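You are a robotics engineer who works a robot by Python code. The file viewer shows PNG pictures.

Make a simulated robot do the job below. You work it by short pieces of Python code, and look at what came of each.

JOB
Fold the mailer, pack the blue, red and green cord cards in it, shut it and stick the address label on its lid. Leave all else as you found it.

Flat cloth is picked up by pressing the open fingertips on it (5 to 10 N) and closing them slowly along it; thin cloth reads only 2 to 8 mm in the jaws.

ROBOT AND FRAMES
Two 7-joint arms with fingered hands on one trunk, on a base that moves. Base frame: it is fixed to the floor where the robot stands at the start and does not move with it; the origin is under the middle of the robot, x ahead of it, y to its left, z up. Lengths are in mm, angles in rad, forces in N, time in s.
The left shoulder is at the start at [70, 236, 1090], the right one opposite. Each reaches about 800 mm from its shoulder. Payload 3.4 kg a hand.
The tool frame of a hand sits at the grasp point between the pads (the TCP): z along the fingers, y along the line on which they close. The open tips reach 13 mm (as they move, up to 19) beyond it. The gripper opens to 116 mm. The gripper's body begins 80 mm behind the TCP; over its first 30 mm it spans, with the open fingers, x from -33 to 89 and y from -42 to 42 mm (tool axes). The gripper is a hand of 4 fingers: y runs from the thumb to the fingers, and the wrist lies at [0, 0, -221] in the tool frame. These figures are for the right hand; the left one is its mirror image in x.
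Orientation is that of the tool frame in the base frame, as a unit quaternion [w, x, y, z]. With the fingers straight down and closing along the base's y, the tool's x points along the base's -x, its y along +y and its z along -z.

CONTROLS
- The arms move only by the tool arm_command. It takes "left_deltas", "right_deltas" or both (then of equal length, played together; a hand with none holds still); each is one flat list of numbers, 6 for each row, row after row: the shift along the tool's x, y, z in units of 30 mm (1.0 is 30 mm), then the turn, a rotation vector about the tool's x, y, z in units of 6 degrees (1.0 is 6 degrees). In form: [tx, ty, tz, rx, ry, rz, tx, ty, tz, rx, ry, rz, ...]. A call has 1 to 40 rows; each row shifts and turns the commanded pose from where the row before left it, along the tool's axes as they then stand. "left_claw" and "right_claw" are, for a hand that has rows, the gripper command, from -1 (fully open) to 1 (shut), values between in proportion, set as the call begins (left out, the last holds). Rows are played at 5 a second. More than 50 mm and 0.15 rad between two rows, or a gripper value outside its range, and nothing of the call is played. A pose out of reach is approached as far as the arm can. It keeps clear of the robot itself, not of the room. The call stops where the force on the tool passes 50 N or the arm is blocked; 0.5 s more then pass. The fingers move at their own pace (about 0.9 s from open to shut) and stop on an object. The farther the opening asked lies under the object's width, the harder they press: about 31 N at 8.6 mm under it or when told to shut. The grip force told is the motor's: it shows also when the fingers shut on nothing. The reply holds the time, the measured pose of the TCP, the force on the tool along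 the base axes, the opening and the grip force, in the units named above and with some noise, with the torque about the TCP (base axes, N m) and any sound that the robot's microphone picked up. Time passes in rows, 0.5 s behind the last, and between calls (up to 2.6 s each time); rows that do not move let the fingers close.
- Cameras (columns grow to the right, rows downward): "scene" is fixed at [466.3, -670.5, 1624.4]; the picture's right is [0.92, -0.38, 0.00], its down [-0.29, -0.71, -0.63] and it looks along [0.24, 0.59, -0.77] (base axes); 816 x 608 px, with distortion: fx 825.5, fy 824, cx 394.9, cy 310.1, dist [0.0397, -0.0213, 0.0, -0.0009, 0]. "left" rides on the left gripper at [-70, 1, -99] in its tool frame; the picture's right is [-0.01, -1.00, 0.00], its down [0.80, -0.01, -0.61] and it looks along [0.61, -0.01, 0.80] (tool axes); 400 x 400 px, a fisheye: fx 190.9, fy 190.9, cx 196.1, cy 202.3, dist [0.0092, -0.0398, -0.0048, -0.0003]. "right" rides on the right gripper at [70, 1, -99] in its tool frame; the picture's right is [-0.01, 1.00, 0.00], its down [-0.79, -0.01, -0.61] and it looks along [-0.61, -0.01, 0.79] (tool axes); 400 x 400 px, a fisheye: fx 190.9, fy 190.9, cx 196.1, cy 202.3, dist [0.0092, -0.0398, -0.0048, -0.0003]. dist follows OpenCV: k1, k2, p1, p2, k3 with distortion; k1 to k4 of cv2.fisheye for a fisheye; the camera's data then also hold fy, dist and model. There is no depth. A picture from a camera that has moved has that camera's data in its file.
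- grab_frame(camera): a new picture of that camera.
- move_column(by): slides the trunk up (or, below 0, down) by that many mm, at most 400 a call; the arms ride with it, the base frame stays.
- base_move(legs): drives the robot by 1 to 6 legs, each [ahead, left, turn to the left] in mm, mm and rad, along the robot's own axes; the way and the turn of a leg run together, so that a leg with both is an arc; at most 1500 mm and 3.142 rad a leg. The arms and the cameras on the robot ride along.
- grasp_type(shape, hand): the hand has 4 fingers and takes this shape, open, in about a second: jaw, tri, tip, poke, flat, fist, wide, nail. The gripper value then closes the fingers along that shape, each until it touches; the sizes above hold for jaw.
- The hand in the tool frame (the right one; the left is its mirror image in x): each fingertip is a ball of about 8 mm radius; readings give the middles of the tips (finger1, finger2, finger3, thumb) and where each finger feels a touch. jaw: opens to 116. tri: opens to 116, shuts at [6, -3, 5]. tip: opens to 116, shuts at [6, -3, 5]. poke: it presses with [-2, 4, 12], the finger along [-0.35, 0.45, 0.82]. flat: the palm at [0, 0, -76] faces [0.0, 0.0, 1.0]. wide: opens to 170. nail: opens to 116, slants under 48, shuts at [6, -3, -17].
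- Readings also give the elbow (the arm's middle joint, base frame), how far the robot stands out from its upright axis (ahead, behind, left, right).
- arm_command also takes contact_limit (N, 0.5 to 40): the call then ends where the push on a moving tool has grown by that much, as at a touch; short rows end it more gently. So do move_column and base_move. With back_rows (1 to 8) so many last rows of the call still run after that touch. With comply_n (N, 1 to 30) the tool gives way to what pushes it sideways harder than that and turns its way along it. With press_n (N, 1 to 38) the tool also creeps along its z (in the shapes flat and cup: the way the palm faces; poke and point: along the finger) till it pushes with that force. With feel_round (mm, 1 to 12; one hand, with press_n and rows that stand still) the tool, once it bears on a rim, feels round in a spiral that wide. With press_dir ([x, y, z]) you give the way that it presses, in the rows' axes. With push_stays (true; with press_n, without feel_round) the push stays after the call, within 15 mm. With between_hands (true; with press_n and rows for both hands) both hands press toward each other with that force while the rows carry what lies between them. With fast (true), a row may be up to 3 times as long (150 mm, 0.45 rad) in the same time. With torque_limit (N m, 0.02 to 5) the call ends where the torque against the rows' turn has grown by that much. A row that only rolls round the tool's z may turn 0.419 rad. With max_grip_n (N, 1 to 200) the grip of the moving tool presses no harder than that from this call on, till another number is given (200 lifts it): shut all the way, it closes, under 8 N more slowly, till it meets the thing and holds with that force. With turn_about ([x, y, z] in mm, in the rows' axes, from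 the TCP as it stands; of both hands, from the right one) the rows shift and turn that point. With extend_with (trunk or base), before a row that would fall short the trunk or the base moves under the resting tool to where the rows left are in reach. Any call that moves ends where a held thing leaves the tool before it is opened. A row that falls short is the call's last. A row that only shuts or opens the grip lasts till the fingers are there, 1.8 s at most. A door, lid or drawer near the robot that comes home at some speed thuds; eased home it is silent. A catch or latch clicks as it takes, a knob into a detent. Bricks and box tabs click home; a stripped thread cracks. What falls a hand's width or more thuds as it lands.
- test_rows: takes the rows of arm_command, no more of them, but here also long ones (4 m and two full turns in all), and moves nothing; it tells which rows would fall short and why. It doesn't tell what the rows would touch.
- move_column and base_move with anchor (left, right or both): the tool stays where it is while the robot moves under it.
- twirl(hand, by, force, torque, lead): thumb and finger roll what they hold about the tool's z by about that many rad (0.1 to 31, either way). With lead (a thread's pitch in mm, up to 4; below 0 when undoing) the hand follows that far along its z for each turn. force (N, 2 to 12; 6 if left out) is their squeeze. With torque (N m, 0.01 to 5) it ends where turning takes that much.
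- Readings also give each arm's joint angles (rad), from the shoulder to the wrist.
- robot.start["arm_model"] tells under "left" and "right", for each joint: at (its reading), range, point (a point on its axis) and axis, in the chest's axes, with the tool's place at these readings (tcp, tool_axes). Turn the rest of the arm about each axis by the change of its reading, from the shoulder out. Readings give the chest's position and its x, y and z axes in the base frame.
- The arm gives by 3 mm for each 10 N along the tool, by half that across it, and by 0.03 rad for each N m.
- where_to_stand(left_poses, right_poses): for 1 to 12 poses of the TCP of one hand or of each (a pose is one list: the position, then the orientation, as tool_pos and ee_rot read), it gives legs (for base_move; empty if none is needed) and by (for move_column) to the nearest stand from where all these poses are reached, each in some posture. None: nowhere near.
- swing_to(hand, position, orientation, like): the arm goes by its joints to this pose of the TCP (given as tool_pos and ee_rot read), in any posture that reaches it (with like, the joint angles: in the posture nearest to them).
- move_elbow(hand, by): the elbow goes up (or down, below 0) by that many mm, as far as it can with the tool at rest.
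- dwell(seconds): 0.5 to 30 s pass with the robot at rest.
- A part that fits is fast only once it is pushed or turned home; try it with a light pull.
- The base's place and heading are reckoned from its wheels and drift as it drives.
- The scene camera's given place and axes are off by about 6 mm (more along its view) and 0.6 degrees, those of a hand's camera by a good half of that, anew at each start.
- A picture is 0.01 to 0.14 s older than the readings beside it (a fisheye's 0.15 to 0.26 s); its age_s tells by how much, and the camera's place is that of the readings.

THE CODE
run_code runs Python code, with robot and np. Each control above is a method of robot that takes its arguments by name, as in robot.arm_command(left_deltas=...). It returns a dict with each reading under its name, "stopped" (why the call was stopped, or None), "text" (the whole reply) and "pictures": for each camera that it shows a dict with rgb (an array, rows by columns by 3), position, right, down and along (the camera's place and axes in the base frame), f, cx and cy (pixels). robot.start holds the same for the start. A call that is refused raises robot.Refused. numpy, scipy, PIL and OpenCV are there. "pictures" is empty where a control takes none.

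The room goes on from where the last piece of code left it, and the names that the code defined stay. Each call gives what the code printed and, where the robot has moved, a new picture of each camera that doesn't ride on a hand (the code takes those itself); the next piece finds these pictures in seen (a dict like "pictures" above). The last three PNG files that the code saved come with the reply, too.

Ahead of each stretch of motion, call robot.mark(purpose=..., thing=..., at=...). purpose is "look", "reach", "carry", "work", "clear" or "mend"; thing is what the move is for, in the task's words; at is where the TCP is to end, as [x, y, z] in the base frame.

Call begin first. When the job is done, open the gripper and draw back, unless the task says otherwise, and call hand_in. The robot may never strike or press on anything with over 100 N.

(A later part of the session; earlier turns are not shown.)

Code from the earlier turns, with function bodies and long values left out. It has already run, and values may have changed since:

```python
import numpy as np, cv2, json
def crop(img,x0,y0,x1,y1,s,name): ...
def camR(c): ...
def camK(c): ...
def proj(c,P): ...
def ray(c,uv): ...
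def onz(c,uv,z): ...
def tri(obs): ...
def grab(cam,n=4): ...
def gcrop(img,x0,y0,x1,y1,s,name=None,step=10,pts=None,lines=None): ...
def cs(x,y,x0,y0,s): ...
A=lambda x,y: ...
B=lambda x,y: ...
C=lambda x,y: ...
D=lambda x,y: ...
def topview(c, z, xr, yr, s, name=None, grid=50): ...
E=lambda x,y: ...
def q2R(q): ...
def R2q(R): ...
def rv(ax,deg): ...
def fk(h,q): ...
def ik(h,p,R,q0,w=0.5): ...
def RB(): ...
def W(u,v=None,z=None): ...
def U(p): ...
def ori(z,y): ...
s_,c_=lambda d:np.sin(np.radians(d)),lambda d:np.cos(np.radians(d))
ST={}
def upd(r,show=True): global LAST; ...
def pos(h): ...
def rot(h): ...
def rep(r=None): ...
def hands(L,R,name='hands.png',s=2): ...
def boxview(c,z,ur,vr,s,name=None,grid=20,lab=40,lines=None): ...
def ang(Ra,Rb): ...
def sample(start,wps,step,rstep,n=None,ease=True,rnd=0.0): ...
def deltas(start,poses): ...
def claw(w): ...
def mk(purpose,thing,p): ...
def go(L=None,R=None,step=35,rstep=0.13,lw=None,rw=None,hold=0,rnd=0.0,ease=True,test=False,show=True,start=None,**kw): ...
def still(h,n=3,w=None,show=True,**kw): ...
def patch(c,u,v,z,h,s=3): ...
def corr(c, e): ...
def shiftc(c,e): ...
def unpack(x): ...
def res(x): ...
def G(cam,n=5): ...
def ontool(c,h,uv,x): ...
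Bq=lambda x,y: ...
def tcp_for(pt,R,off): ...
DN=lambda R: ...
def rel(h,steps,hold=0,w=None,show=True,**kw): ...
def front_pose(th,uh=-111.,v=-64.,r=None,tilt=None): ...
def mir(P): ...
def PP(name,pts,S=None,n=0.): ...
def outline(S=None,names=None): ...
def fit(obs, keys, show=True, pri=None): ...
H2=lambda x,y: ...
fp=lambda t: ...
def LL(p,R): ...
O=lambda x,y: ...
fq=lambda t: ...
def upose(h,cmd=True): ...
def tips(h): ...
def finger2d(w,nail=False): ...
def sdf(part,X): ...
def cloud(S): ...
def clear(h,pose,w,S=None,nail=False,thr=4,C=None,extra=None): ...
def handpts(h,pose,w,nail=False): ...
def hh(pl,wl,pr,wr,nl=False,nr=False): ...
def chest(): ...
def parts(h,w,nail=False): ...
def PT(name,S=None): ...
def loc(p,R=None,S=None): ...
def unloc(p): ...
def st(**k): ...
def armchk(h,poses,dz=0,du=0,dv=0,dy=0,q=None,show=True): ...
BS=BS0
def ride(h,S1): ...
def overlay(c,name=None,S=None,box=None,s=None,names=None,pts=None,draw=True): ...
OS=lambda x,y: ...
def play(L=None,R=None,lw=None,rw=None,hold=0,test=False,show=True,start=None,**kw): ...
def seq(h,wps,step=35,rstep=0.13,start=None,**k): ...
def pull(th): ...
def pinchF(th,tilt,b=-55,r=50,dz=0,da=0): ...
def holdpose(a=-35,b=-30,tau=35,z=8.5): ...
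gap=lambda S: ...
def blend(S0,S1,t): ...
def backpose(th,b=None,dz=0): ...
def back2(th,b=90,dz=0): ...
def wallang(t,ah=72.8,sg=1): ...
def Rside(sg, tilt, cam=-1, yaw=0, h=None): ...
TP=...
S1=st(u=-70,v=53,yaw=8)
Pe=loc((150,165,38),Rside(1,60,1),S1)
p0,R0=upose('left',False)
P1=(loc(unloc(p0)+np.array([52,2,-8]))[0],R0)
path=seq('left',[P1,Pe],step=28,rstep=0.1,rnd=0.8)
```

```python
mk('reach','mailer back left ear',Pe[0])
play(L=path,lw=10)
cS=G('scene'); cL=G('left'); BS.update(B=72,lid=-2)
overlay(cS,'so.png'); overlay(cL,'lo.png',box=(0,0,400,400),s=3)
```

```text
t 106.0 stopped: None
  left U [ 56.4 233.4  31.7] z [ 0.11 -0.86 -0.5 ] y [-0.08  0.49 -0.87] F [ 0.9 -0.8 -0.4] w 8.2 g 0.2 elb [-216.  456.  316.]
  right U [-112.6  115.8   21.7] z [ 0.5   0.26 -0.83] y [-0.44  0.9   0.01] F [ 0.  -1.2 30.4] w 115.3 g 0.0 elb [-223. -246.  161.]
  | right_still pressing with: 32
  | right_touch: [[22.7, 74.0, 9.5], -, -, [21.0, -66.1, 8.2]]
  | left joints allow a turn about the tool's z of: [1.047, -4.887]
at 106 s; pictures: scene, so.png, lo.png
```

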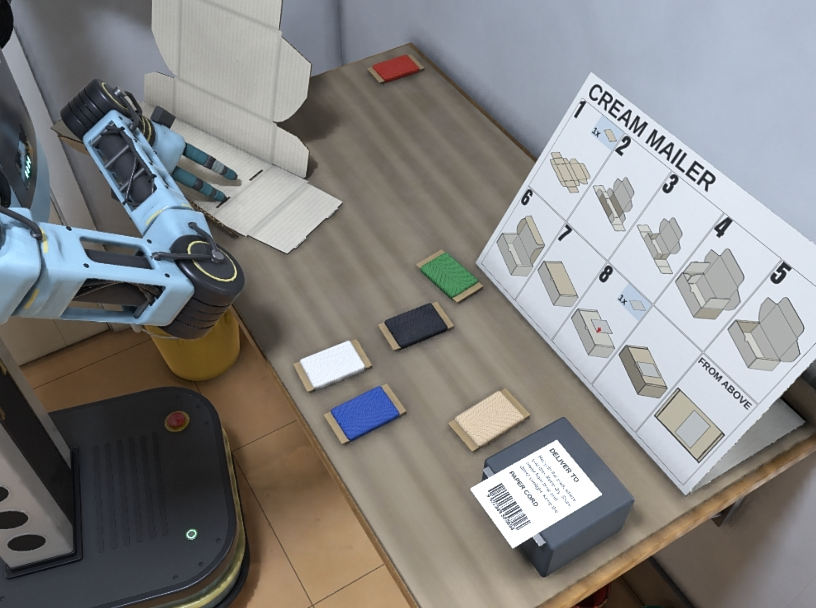

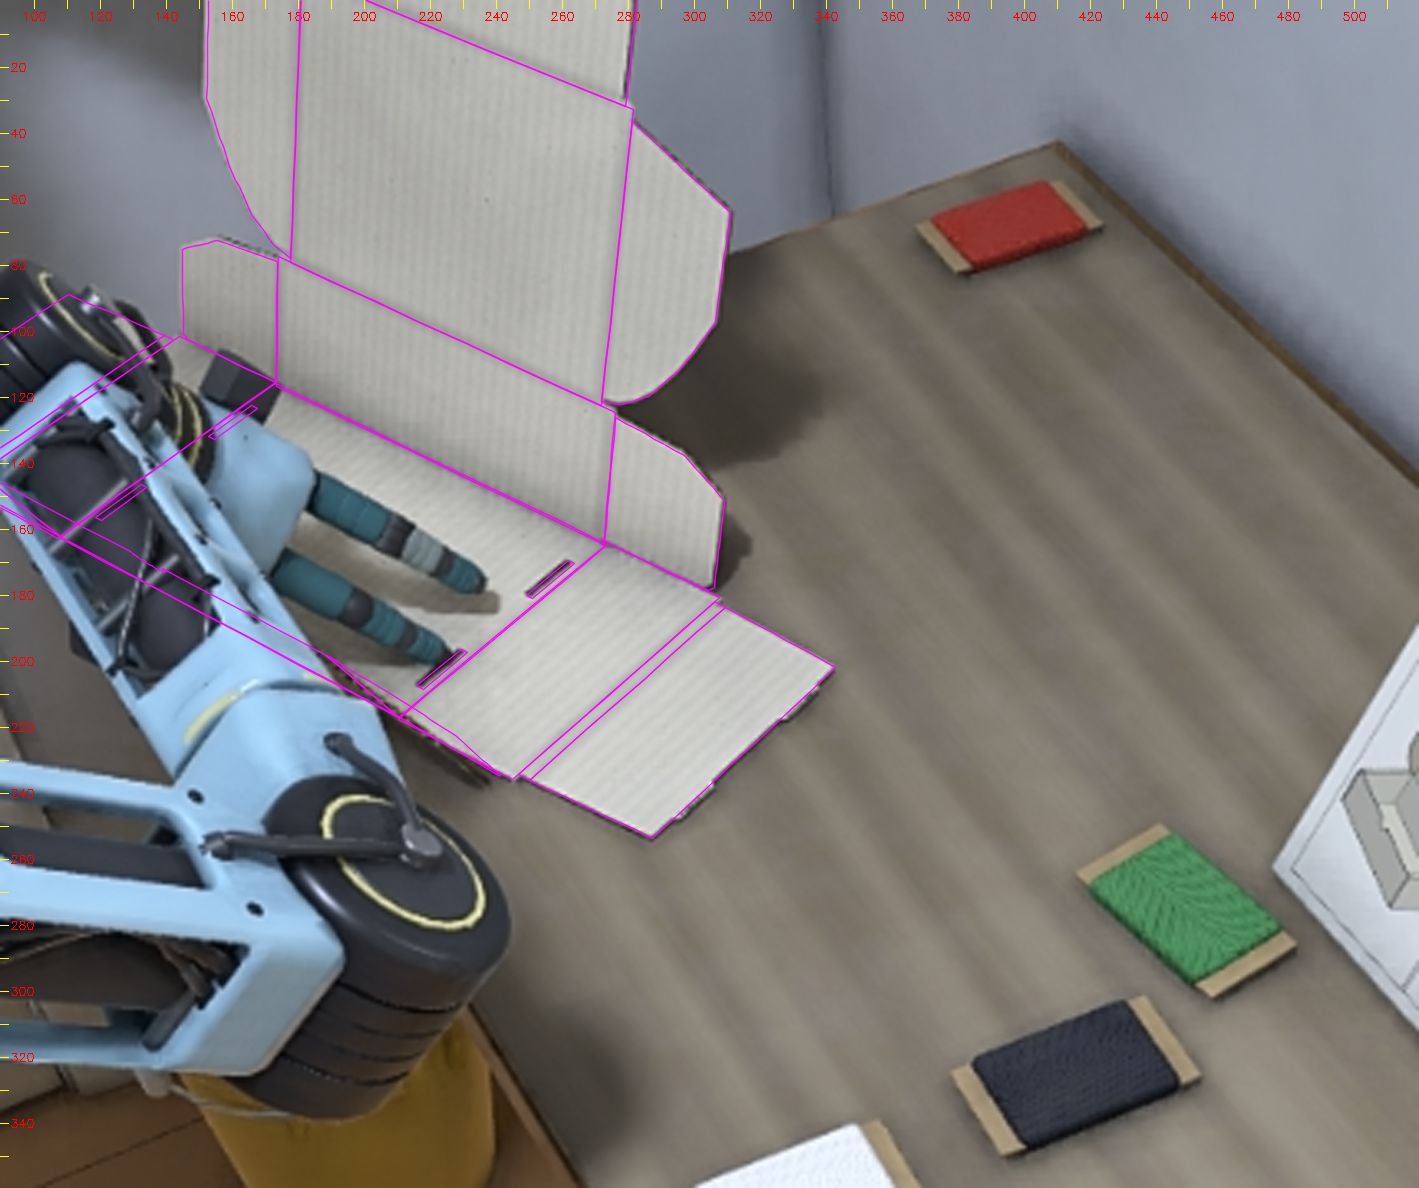

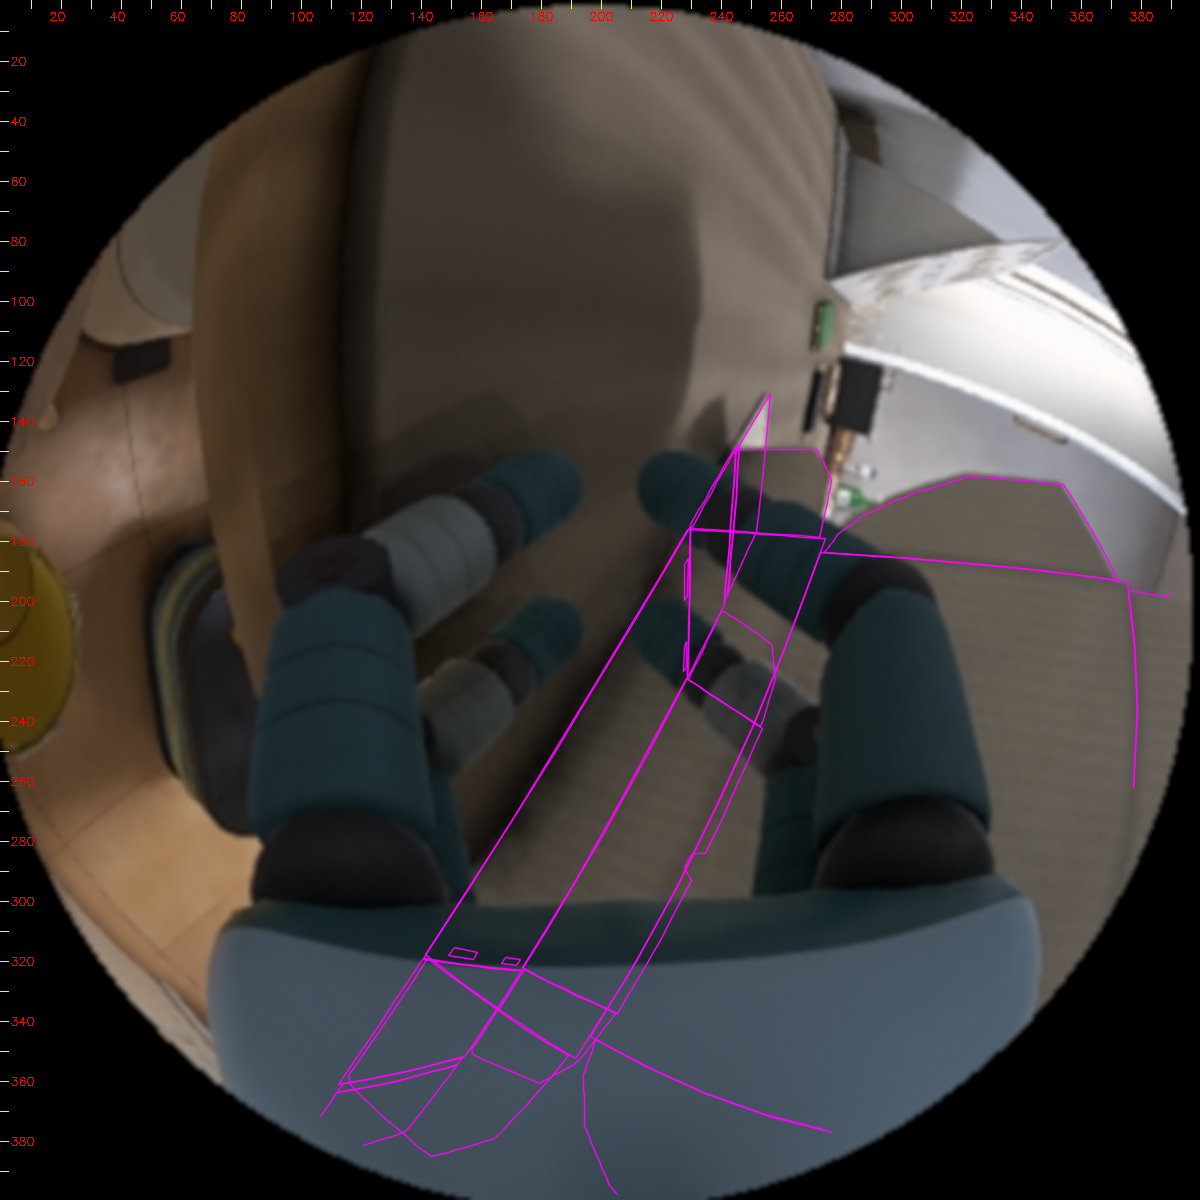

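```python
RV=Rside(-1,0,-1)
print(RV.round(2), (rv((0,0,1),-BS['yaw'])@upose('right')[1]).round(2))
H1=loc((27,-96,22),RV)
p0,R0=upose('right',False)
W1=loc(unloc(p0)+np.array([8,-6,14]),rv((0,1,0),6)@rv((0,0,1),-BS['yaw'])@R0)
path=seq('right',[W1,H1],step=25,rstep=0.12,rnd=0.5)
print([ (unloc(P[0]).round(),clear('right',P,116,thr=5)[:2]) for P in path])
mk('reach','mailer (hold down)',loc((27,-96,12))[0])
play(R=path)
upd(robot.move_column(by=100,anchor='both'))
print(unloc(upose('right')[0]),unloc(upose('left')[0]),U(np.array(ST['chest position'])))
```

```text
[[-1.  0.  0.]
 [ 0.  1.  0.]
 [ 0.  0. -1.]] [[-0.83 -0.03  0.56]
 [-0.02  1.    0.02]
 [-0.56  0.01 -0.83]]
[(array([-18., -31.,  24.]), [(0.1, 'base', 'thd'), (1.6, 'base', 'f1d')]), (array([-12., -39.,  34.]), []), (array([ -3., -52.,  32.]), []), (array([  5., -64.,  29.]), []), (array([ 14., -77.,  26.]), []), (array([ 23., -90.,  23.]), []), (array([ 27., -96.,  22.]), [])]
t 108.4 stopped: None
  left U [ 57.4 233.6  31.5] z [ 0.11 -0.86 -0.5 ] y [-0.08  0.49 -0.87] F [-0.1 -0.1 -0.6] w 8.2 g 0.0 elb [-216.  456.  319.]
  right U [-41.3  72.7  19.7] z [ 0. -0. -1.] y [-0.42  0.91 -0.  ] F [ 0.4 -0.3  0. ] w 115.3 g 0.2 elb [-180. -201.  243.]
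  | right joints allow a turn about the tool's z of: [1.047, -2.269]
t 109.9 stopped: None
  left U [ 57.7 233.8  30.8] z [ 0.11 -0.86 -0.5 ] y [-0.08  0.49 -0.87] F [ 0.   0.2 -0.4] w 8.2 g 0.0 elb [-207.  449.  327.]
  right U [-40.8  73.6  17.9] z [ 0.01 -0.01 -1.  ] y [-0.42  0.91 -0.01] F [-0.2 -0.7 -0.2] w 115.3 g 0.0 elb [-184. -199.  269.]
  | right hand out of reach, approached as far as the arm can: row 1
[ 24.50716123 -96.24723207  17.9       ] [180.85060777   8.23590878  30.8       ] [-434.40035227  -10.08339129  380.6       ]
at 110 s; pictures: scene
```

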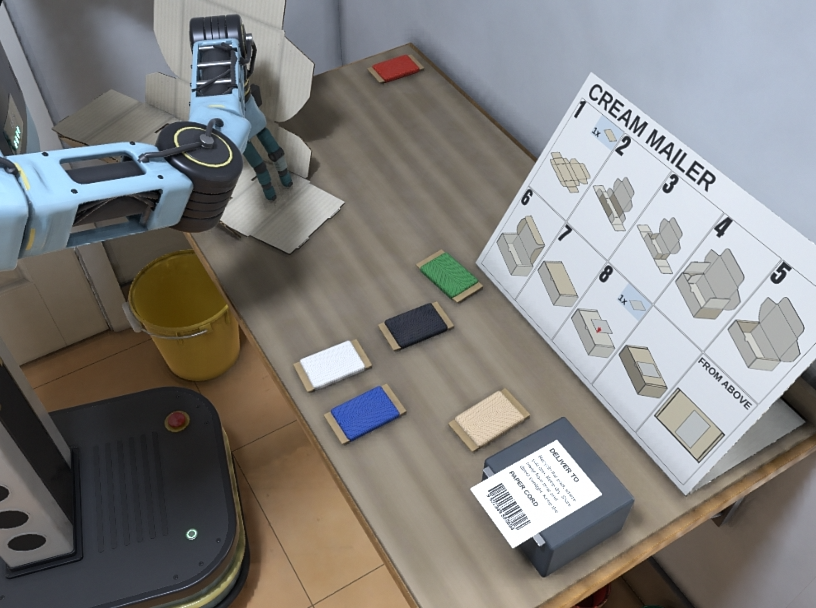

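```python
print(ST['right_joint angles'],ST['left_joint angles'],ST['trunk travel left (down, up)'])
cS=G('scene'); cR=G('right'); overlay(cS,'so.png'); overlay(cR,'ro.png',box=(0,0,400,400),s=3)
Pd=ride('right',S1); print(Pd[0]); Pd=(Pd[0]+np.array([0,0,-6]),Pd[1])
armchk('right',[upose('right'),Pd]); armchk('right',[Pd],dz=64)
go(R=[Pd],step=20,test=True)
```

```text
[1.093, -0.346, -1.541, 1.08, 1.073, -1.527, -0.824] [0.286, 1.429, -0.925, 1.438, -0.335, 1.0, -2.023] [-652.0, 288.0]
[-32.33631504 -38.899823    17.9       ]
  e 0.0 [ 1.09 -0.35 -1.54  1.07  1.08 -1.52 -0.83] elb [-185. -193.  268.] wr [-42.  75. 239.]
  e 0.0 [ 1.07  0.04 -1.48  1.43  1.06 -1.56 -0.6 ] elb [-190. -299.  251.] wr [-33. -37. 233.]
  e 0.0 [ 0.99  0.01 -1.56  1.28  1.   -1.42 -0.65] elb [-200. -285.  295.] wr [-33. -37. 233.]
7 rows: every row is in reach
right fingertips at the last pose, as now bent (base frame): [[613.0, 284.0, 771.0], [650.0, 294.0, 771.0], [686.0, 167.0, 772.0], [649.0, 157.0, 772.0]]
at 110 s; pictures: scene, so.png, ro.png
```

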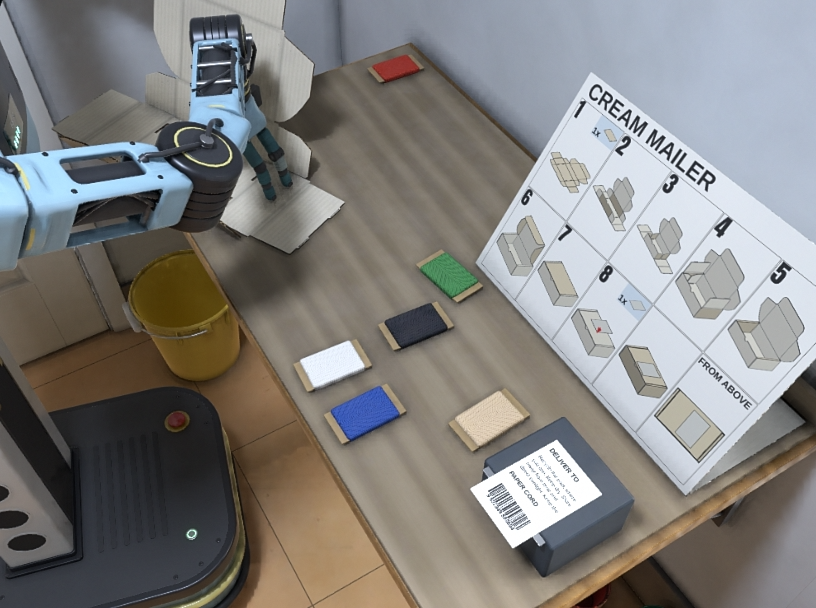

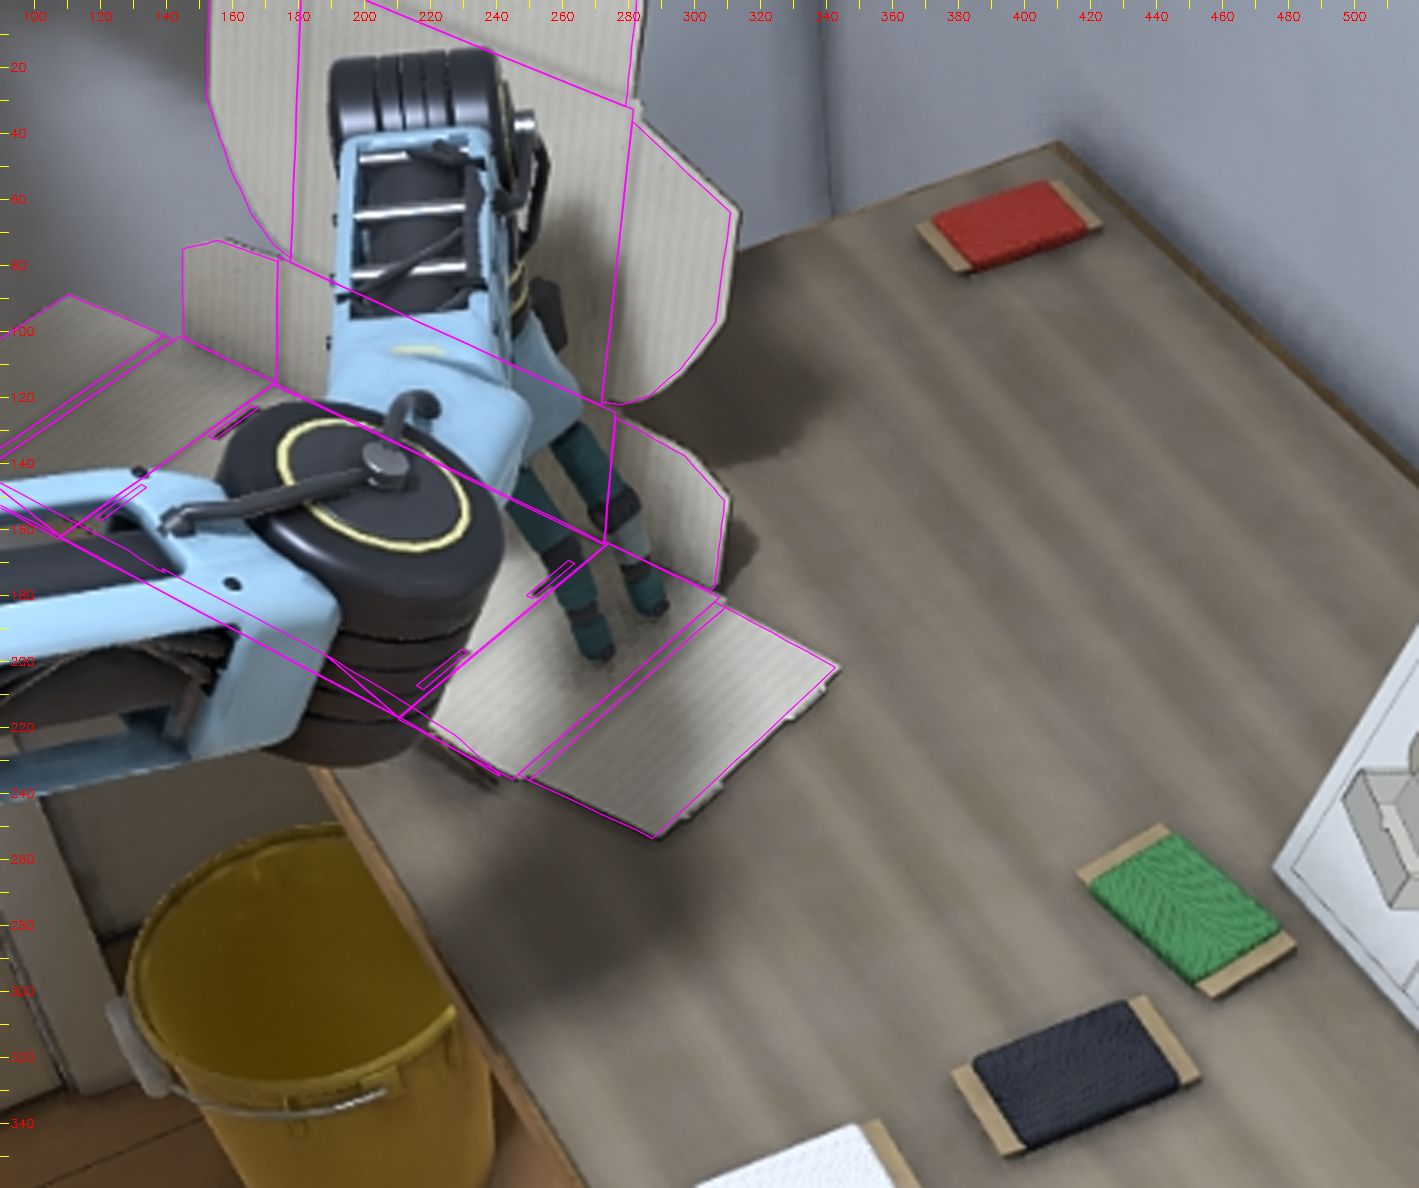

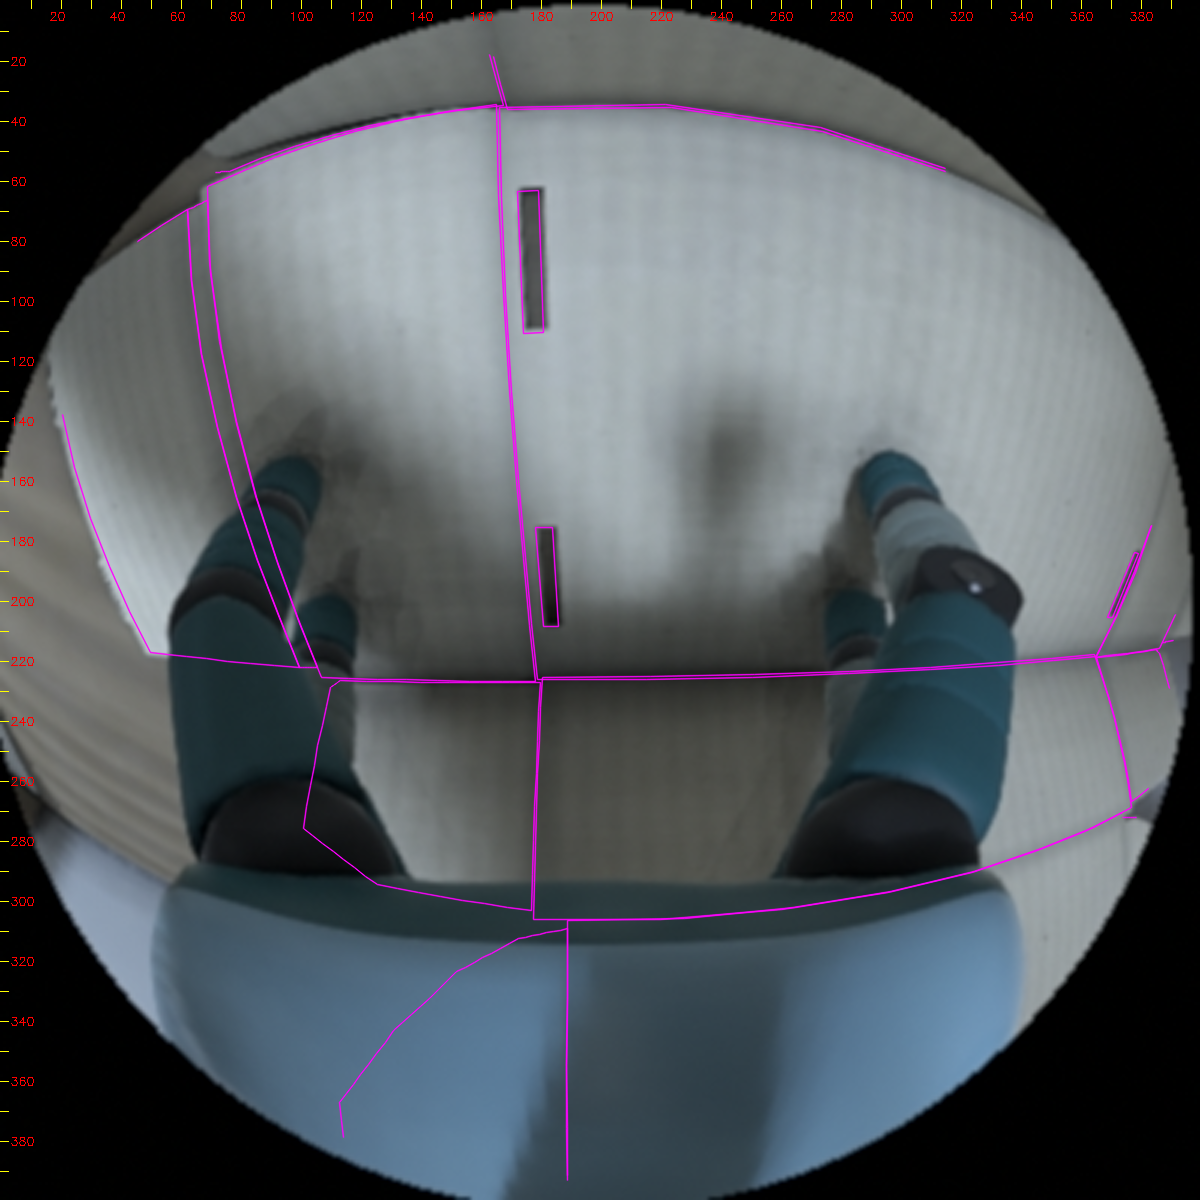

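```python
BS.update(u=BS['u']+0.8,v=BS['v']-1.0,B=71.5)
Sd=st(u=-70,v=53,yaw=6.5)
for t in (0.25,0.5,0.75,1):
    S=st(**{k:BS[k]+(Sd[k]-BS[k])*t for k in('u','v','yaw')}); print(t,clear('left',upose('left'),10,S,thr=15)[:3])
mk('work','mailer (slide it)',ride('right',Sd)[0]-np.array([0,0,6]))
still('right',1,press_n=20,push_stays=True)
Pd=ride('right',Sd); print(Pd[0])
go(R=[Pd],step=20,rstep=0.06,start={'right':upose('right',False)},press_n=20,push_stays=True)
BS.update(u=-70,v=53,yaw=8)
cS=G('scene'); cR=G('right'); cL=G('left'); overlay(cS,'so.png'); overlay(cR,'ro.png',box=(0,0,400,400),s=3);overlay(cL,'lo.png',box=(0,0,400,400),s=3)
```

```text
0.25 [(6.7, 'table', 'f1m'), (6.8, 'table', 'f2m'), (8.9, 'table', 'f1d')]
0.5 [(6.7, 'table', 'f1m'), (6.8, 'table', 'f2m'), (8.9, 'table', 'f1d')]
0.75 [(6.7, 'table', 'f1m'), (6.8, 'table', 'f2m'), (8.9, 'table', 'f1d')]
1 [(6.7, 'table', 'f1m'), (6.8, 'table', 'f2m'), (8.9, 'table', 'f1d')]
t 110.5 stopped: None
  left U [ 57.4 234.1  30.9] z [ 0.11 -0.86 -0.5 ] y [-0.08  0.49 -0.87] F [-0.9  0.4  0.2] w 8.2 g 0.0 elb [-210.  448.  327.]
  right U [-41.2  72.5  13.1] z [ 0.01 -0.01 -1.  ] y [-0.42  0.91 -0.01] F [ 0.2 -0.1  2.7] w 115.3 g 0.0 elb [-188. -196.  265.]
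  | right_still pressing with: 20
  | right_touch: [[18.5, 65.6, 12.4], [-18.7, 65.3, 11.3], -, -]
  | right joints allow a turn about the tool's z of: [0.0, -2.094]
[-35.86392644 -39.55682516  13.1       ]
t 112.6 stopped: None
  left U [ 56.7 234.7  30. ] z [ 0.11 -0.86 -0.5 ] y [-0.08  0.49 -0.87] F [-0.5 -0.2  0.6] w 8.2 g 0.1 elb [-210.  451.  326.]
  right U [-36.7 -36.1  10.7] z [ 0.01 -0.   -1.  ] y [-0.12  0.99 -0.  ] F [-0.5  7.6 19. ] w 115.5 g 0.0 elb [-190. -299.  249.]
  | right_still pressing with: 20
  | right_touch: [[19.0, 68.3, 10.2], [-19.1, 67.2, 10.3], [-19.4, -65.3, 10.6], [18.5, -66.8, 9.9]]
  | right joints allow a turn about the tool's z of: [3.84, -2.443]
at 113 s; pictures: scene, so.png, ro.png, lo.png
```

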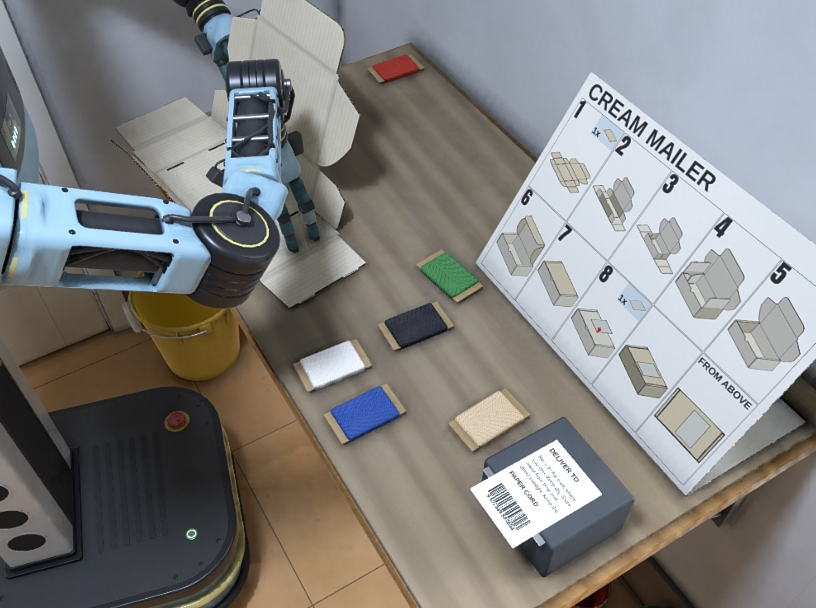

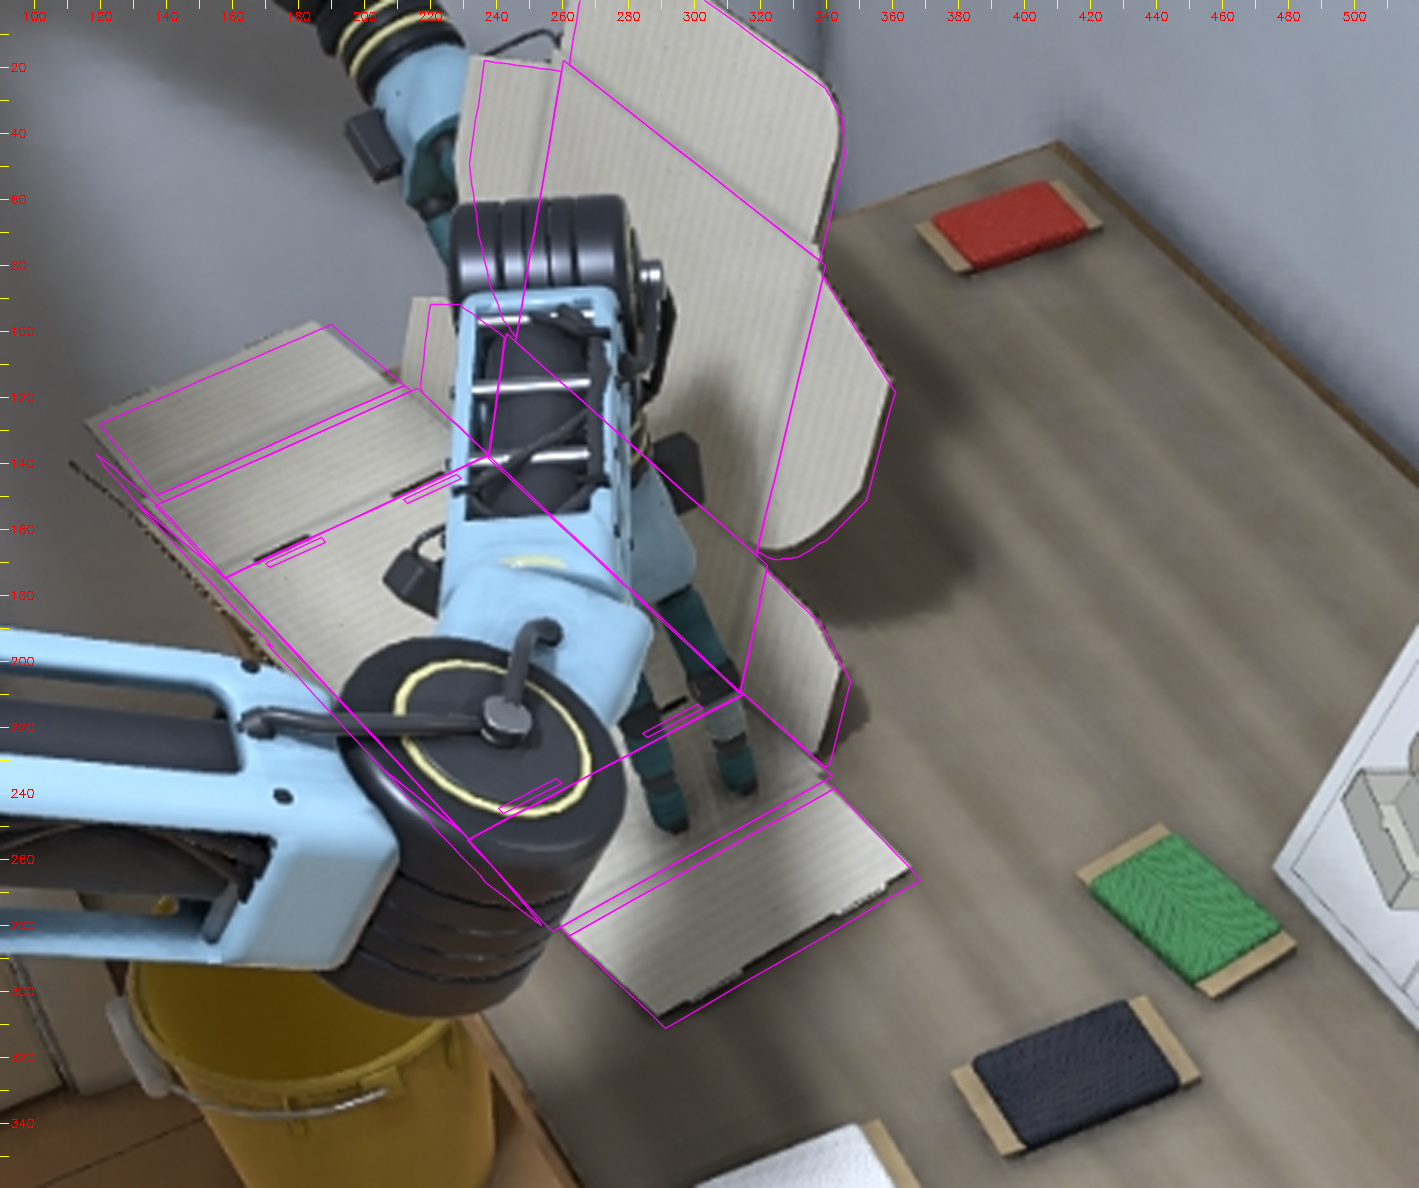

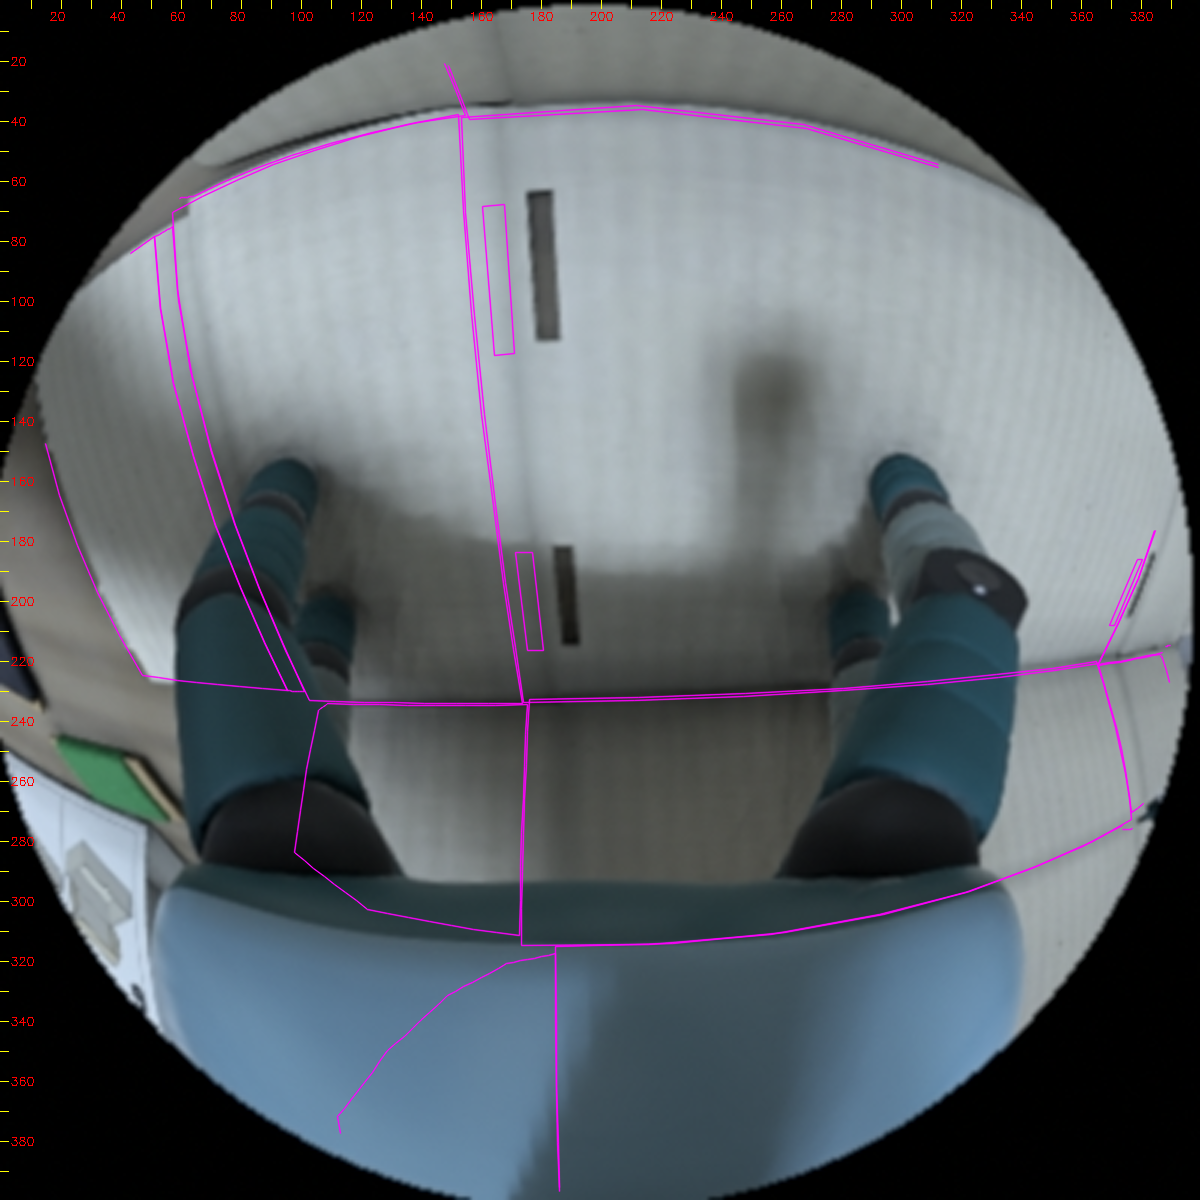

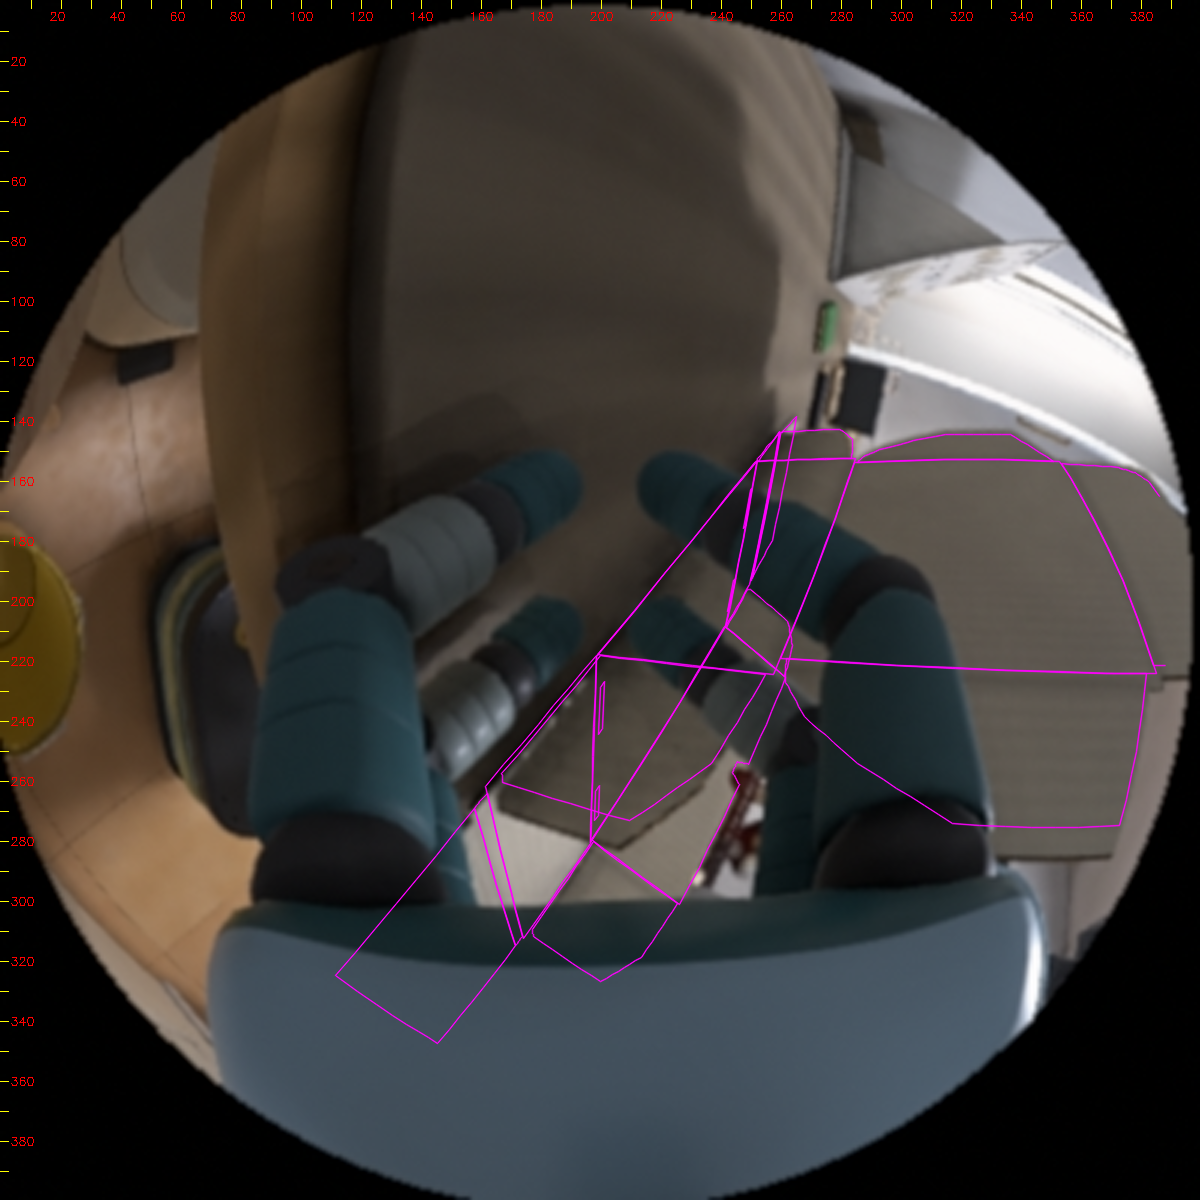

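```python
O3=lambda x,y:cs(x,y,0,0,3)
hs=14
obs=[(cR,O3(539,191),'base',(-37.8-hs,-104.8)),(cR,O3(547,340),'base',(-37.8+hs,-104.8)),(cR,O3(563,546),'base',(37.8-hs,-104.8)),(cR,O3(571,644),'base',(37.8+hs,-104.8)),
 (cS,OS(910,868),'iR',(66,-253.5)),(cS,OS(657,1016),'iR',(-66,-253.5)),(cS,OS(86,421),'iL',(-66,253.5)),(cS,OS(313,321),'iL',(66,253.5)),
 (cL,O3(1111,856),'wL',(253,159.5)),(cL,O3(621,848),'eBL',(122,175)),(cL,O3(497,800),'eBL',(76,174)),(cS,OS(413,297),'eBL',(122,175)),(cS,OS(466,56),'wL',(253,159.5)),(cS,OS(70,463),'eFL',(-122,175))]
fit(obs,['u','v','yaw','B','lid','eBL','F'])
overlay(cS,'so.png'); overlay(cR,'ro.png',box=(0,0,400,400),s=3);c=overlay(cL,'lo.png',box=(0,0,400,400),s=3)
```

```text
{'u': -73.2, 'v': 60.4, 'yaw': 8.5, 'B': 69.5, 'lid': 1.3, 'eBL': 1.8, 'F': 53.7} [2.1 0.9 1.4 1.4 0.6 1.  0.8 1.6 1.6 2.  3.4 1.1 1.  0.2]
at 113 s; pictures: so.png, ro.png, lo.png
```

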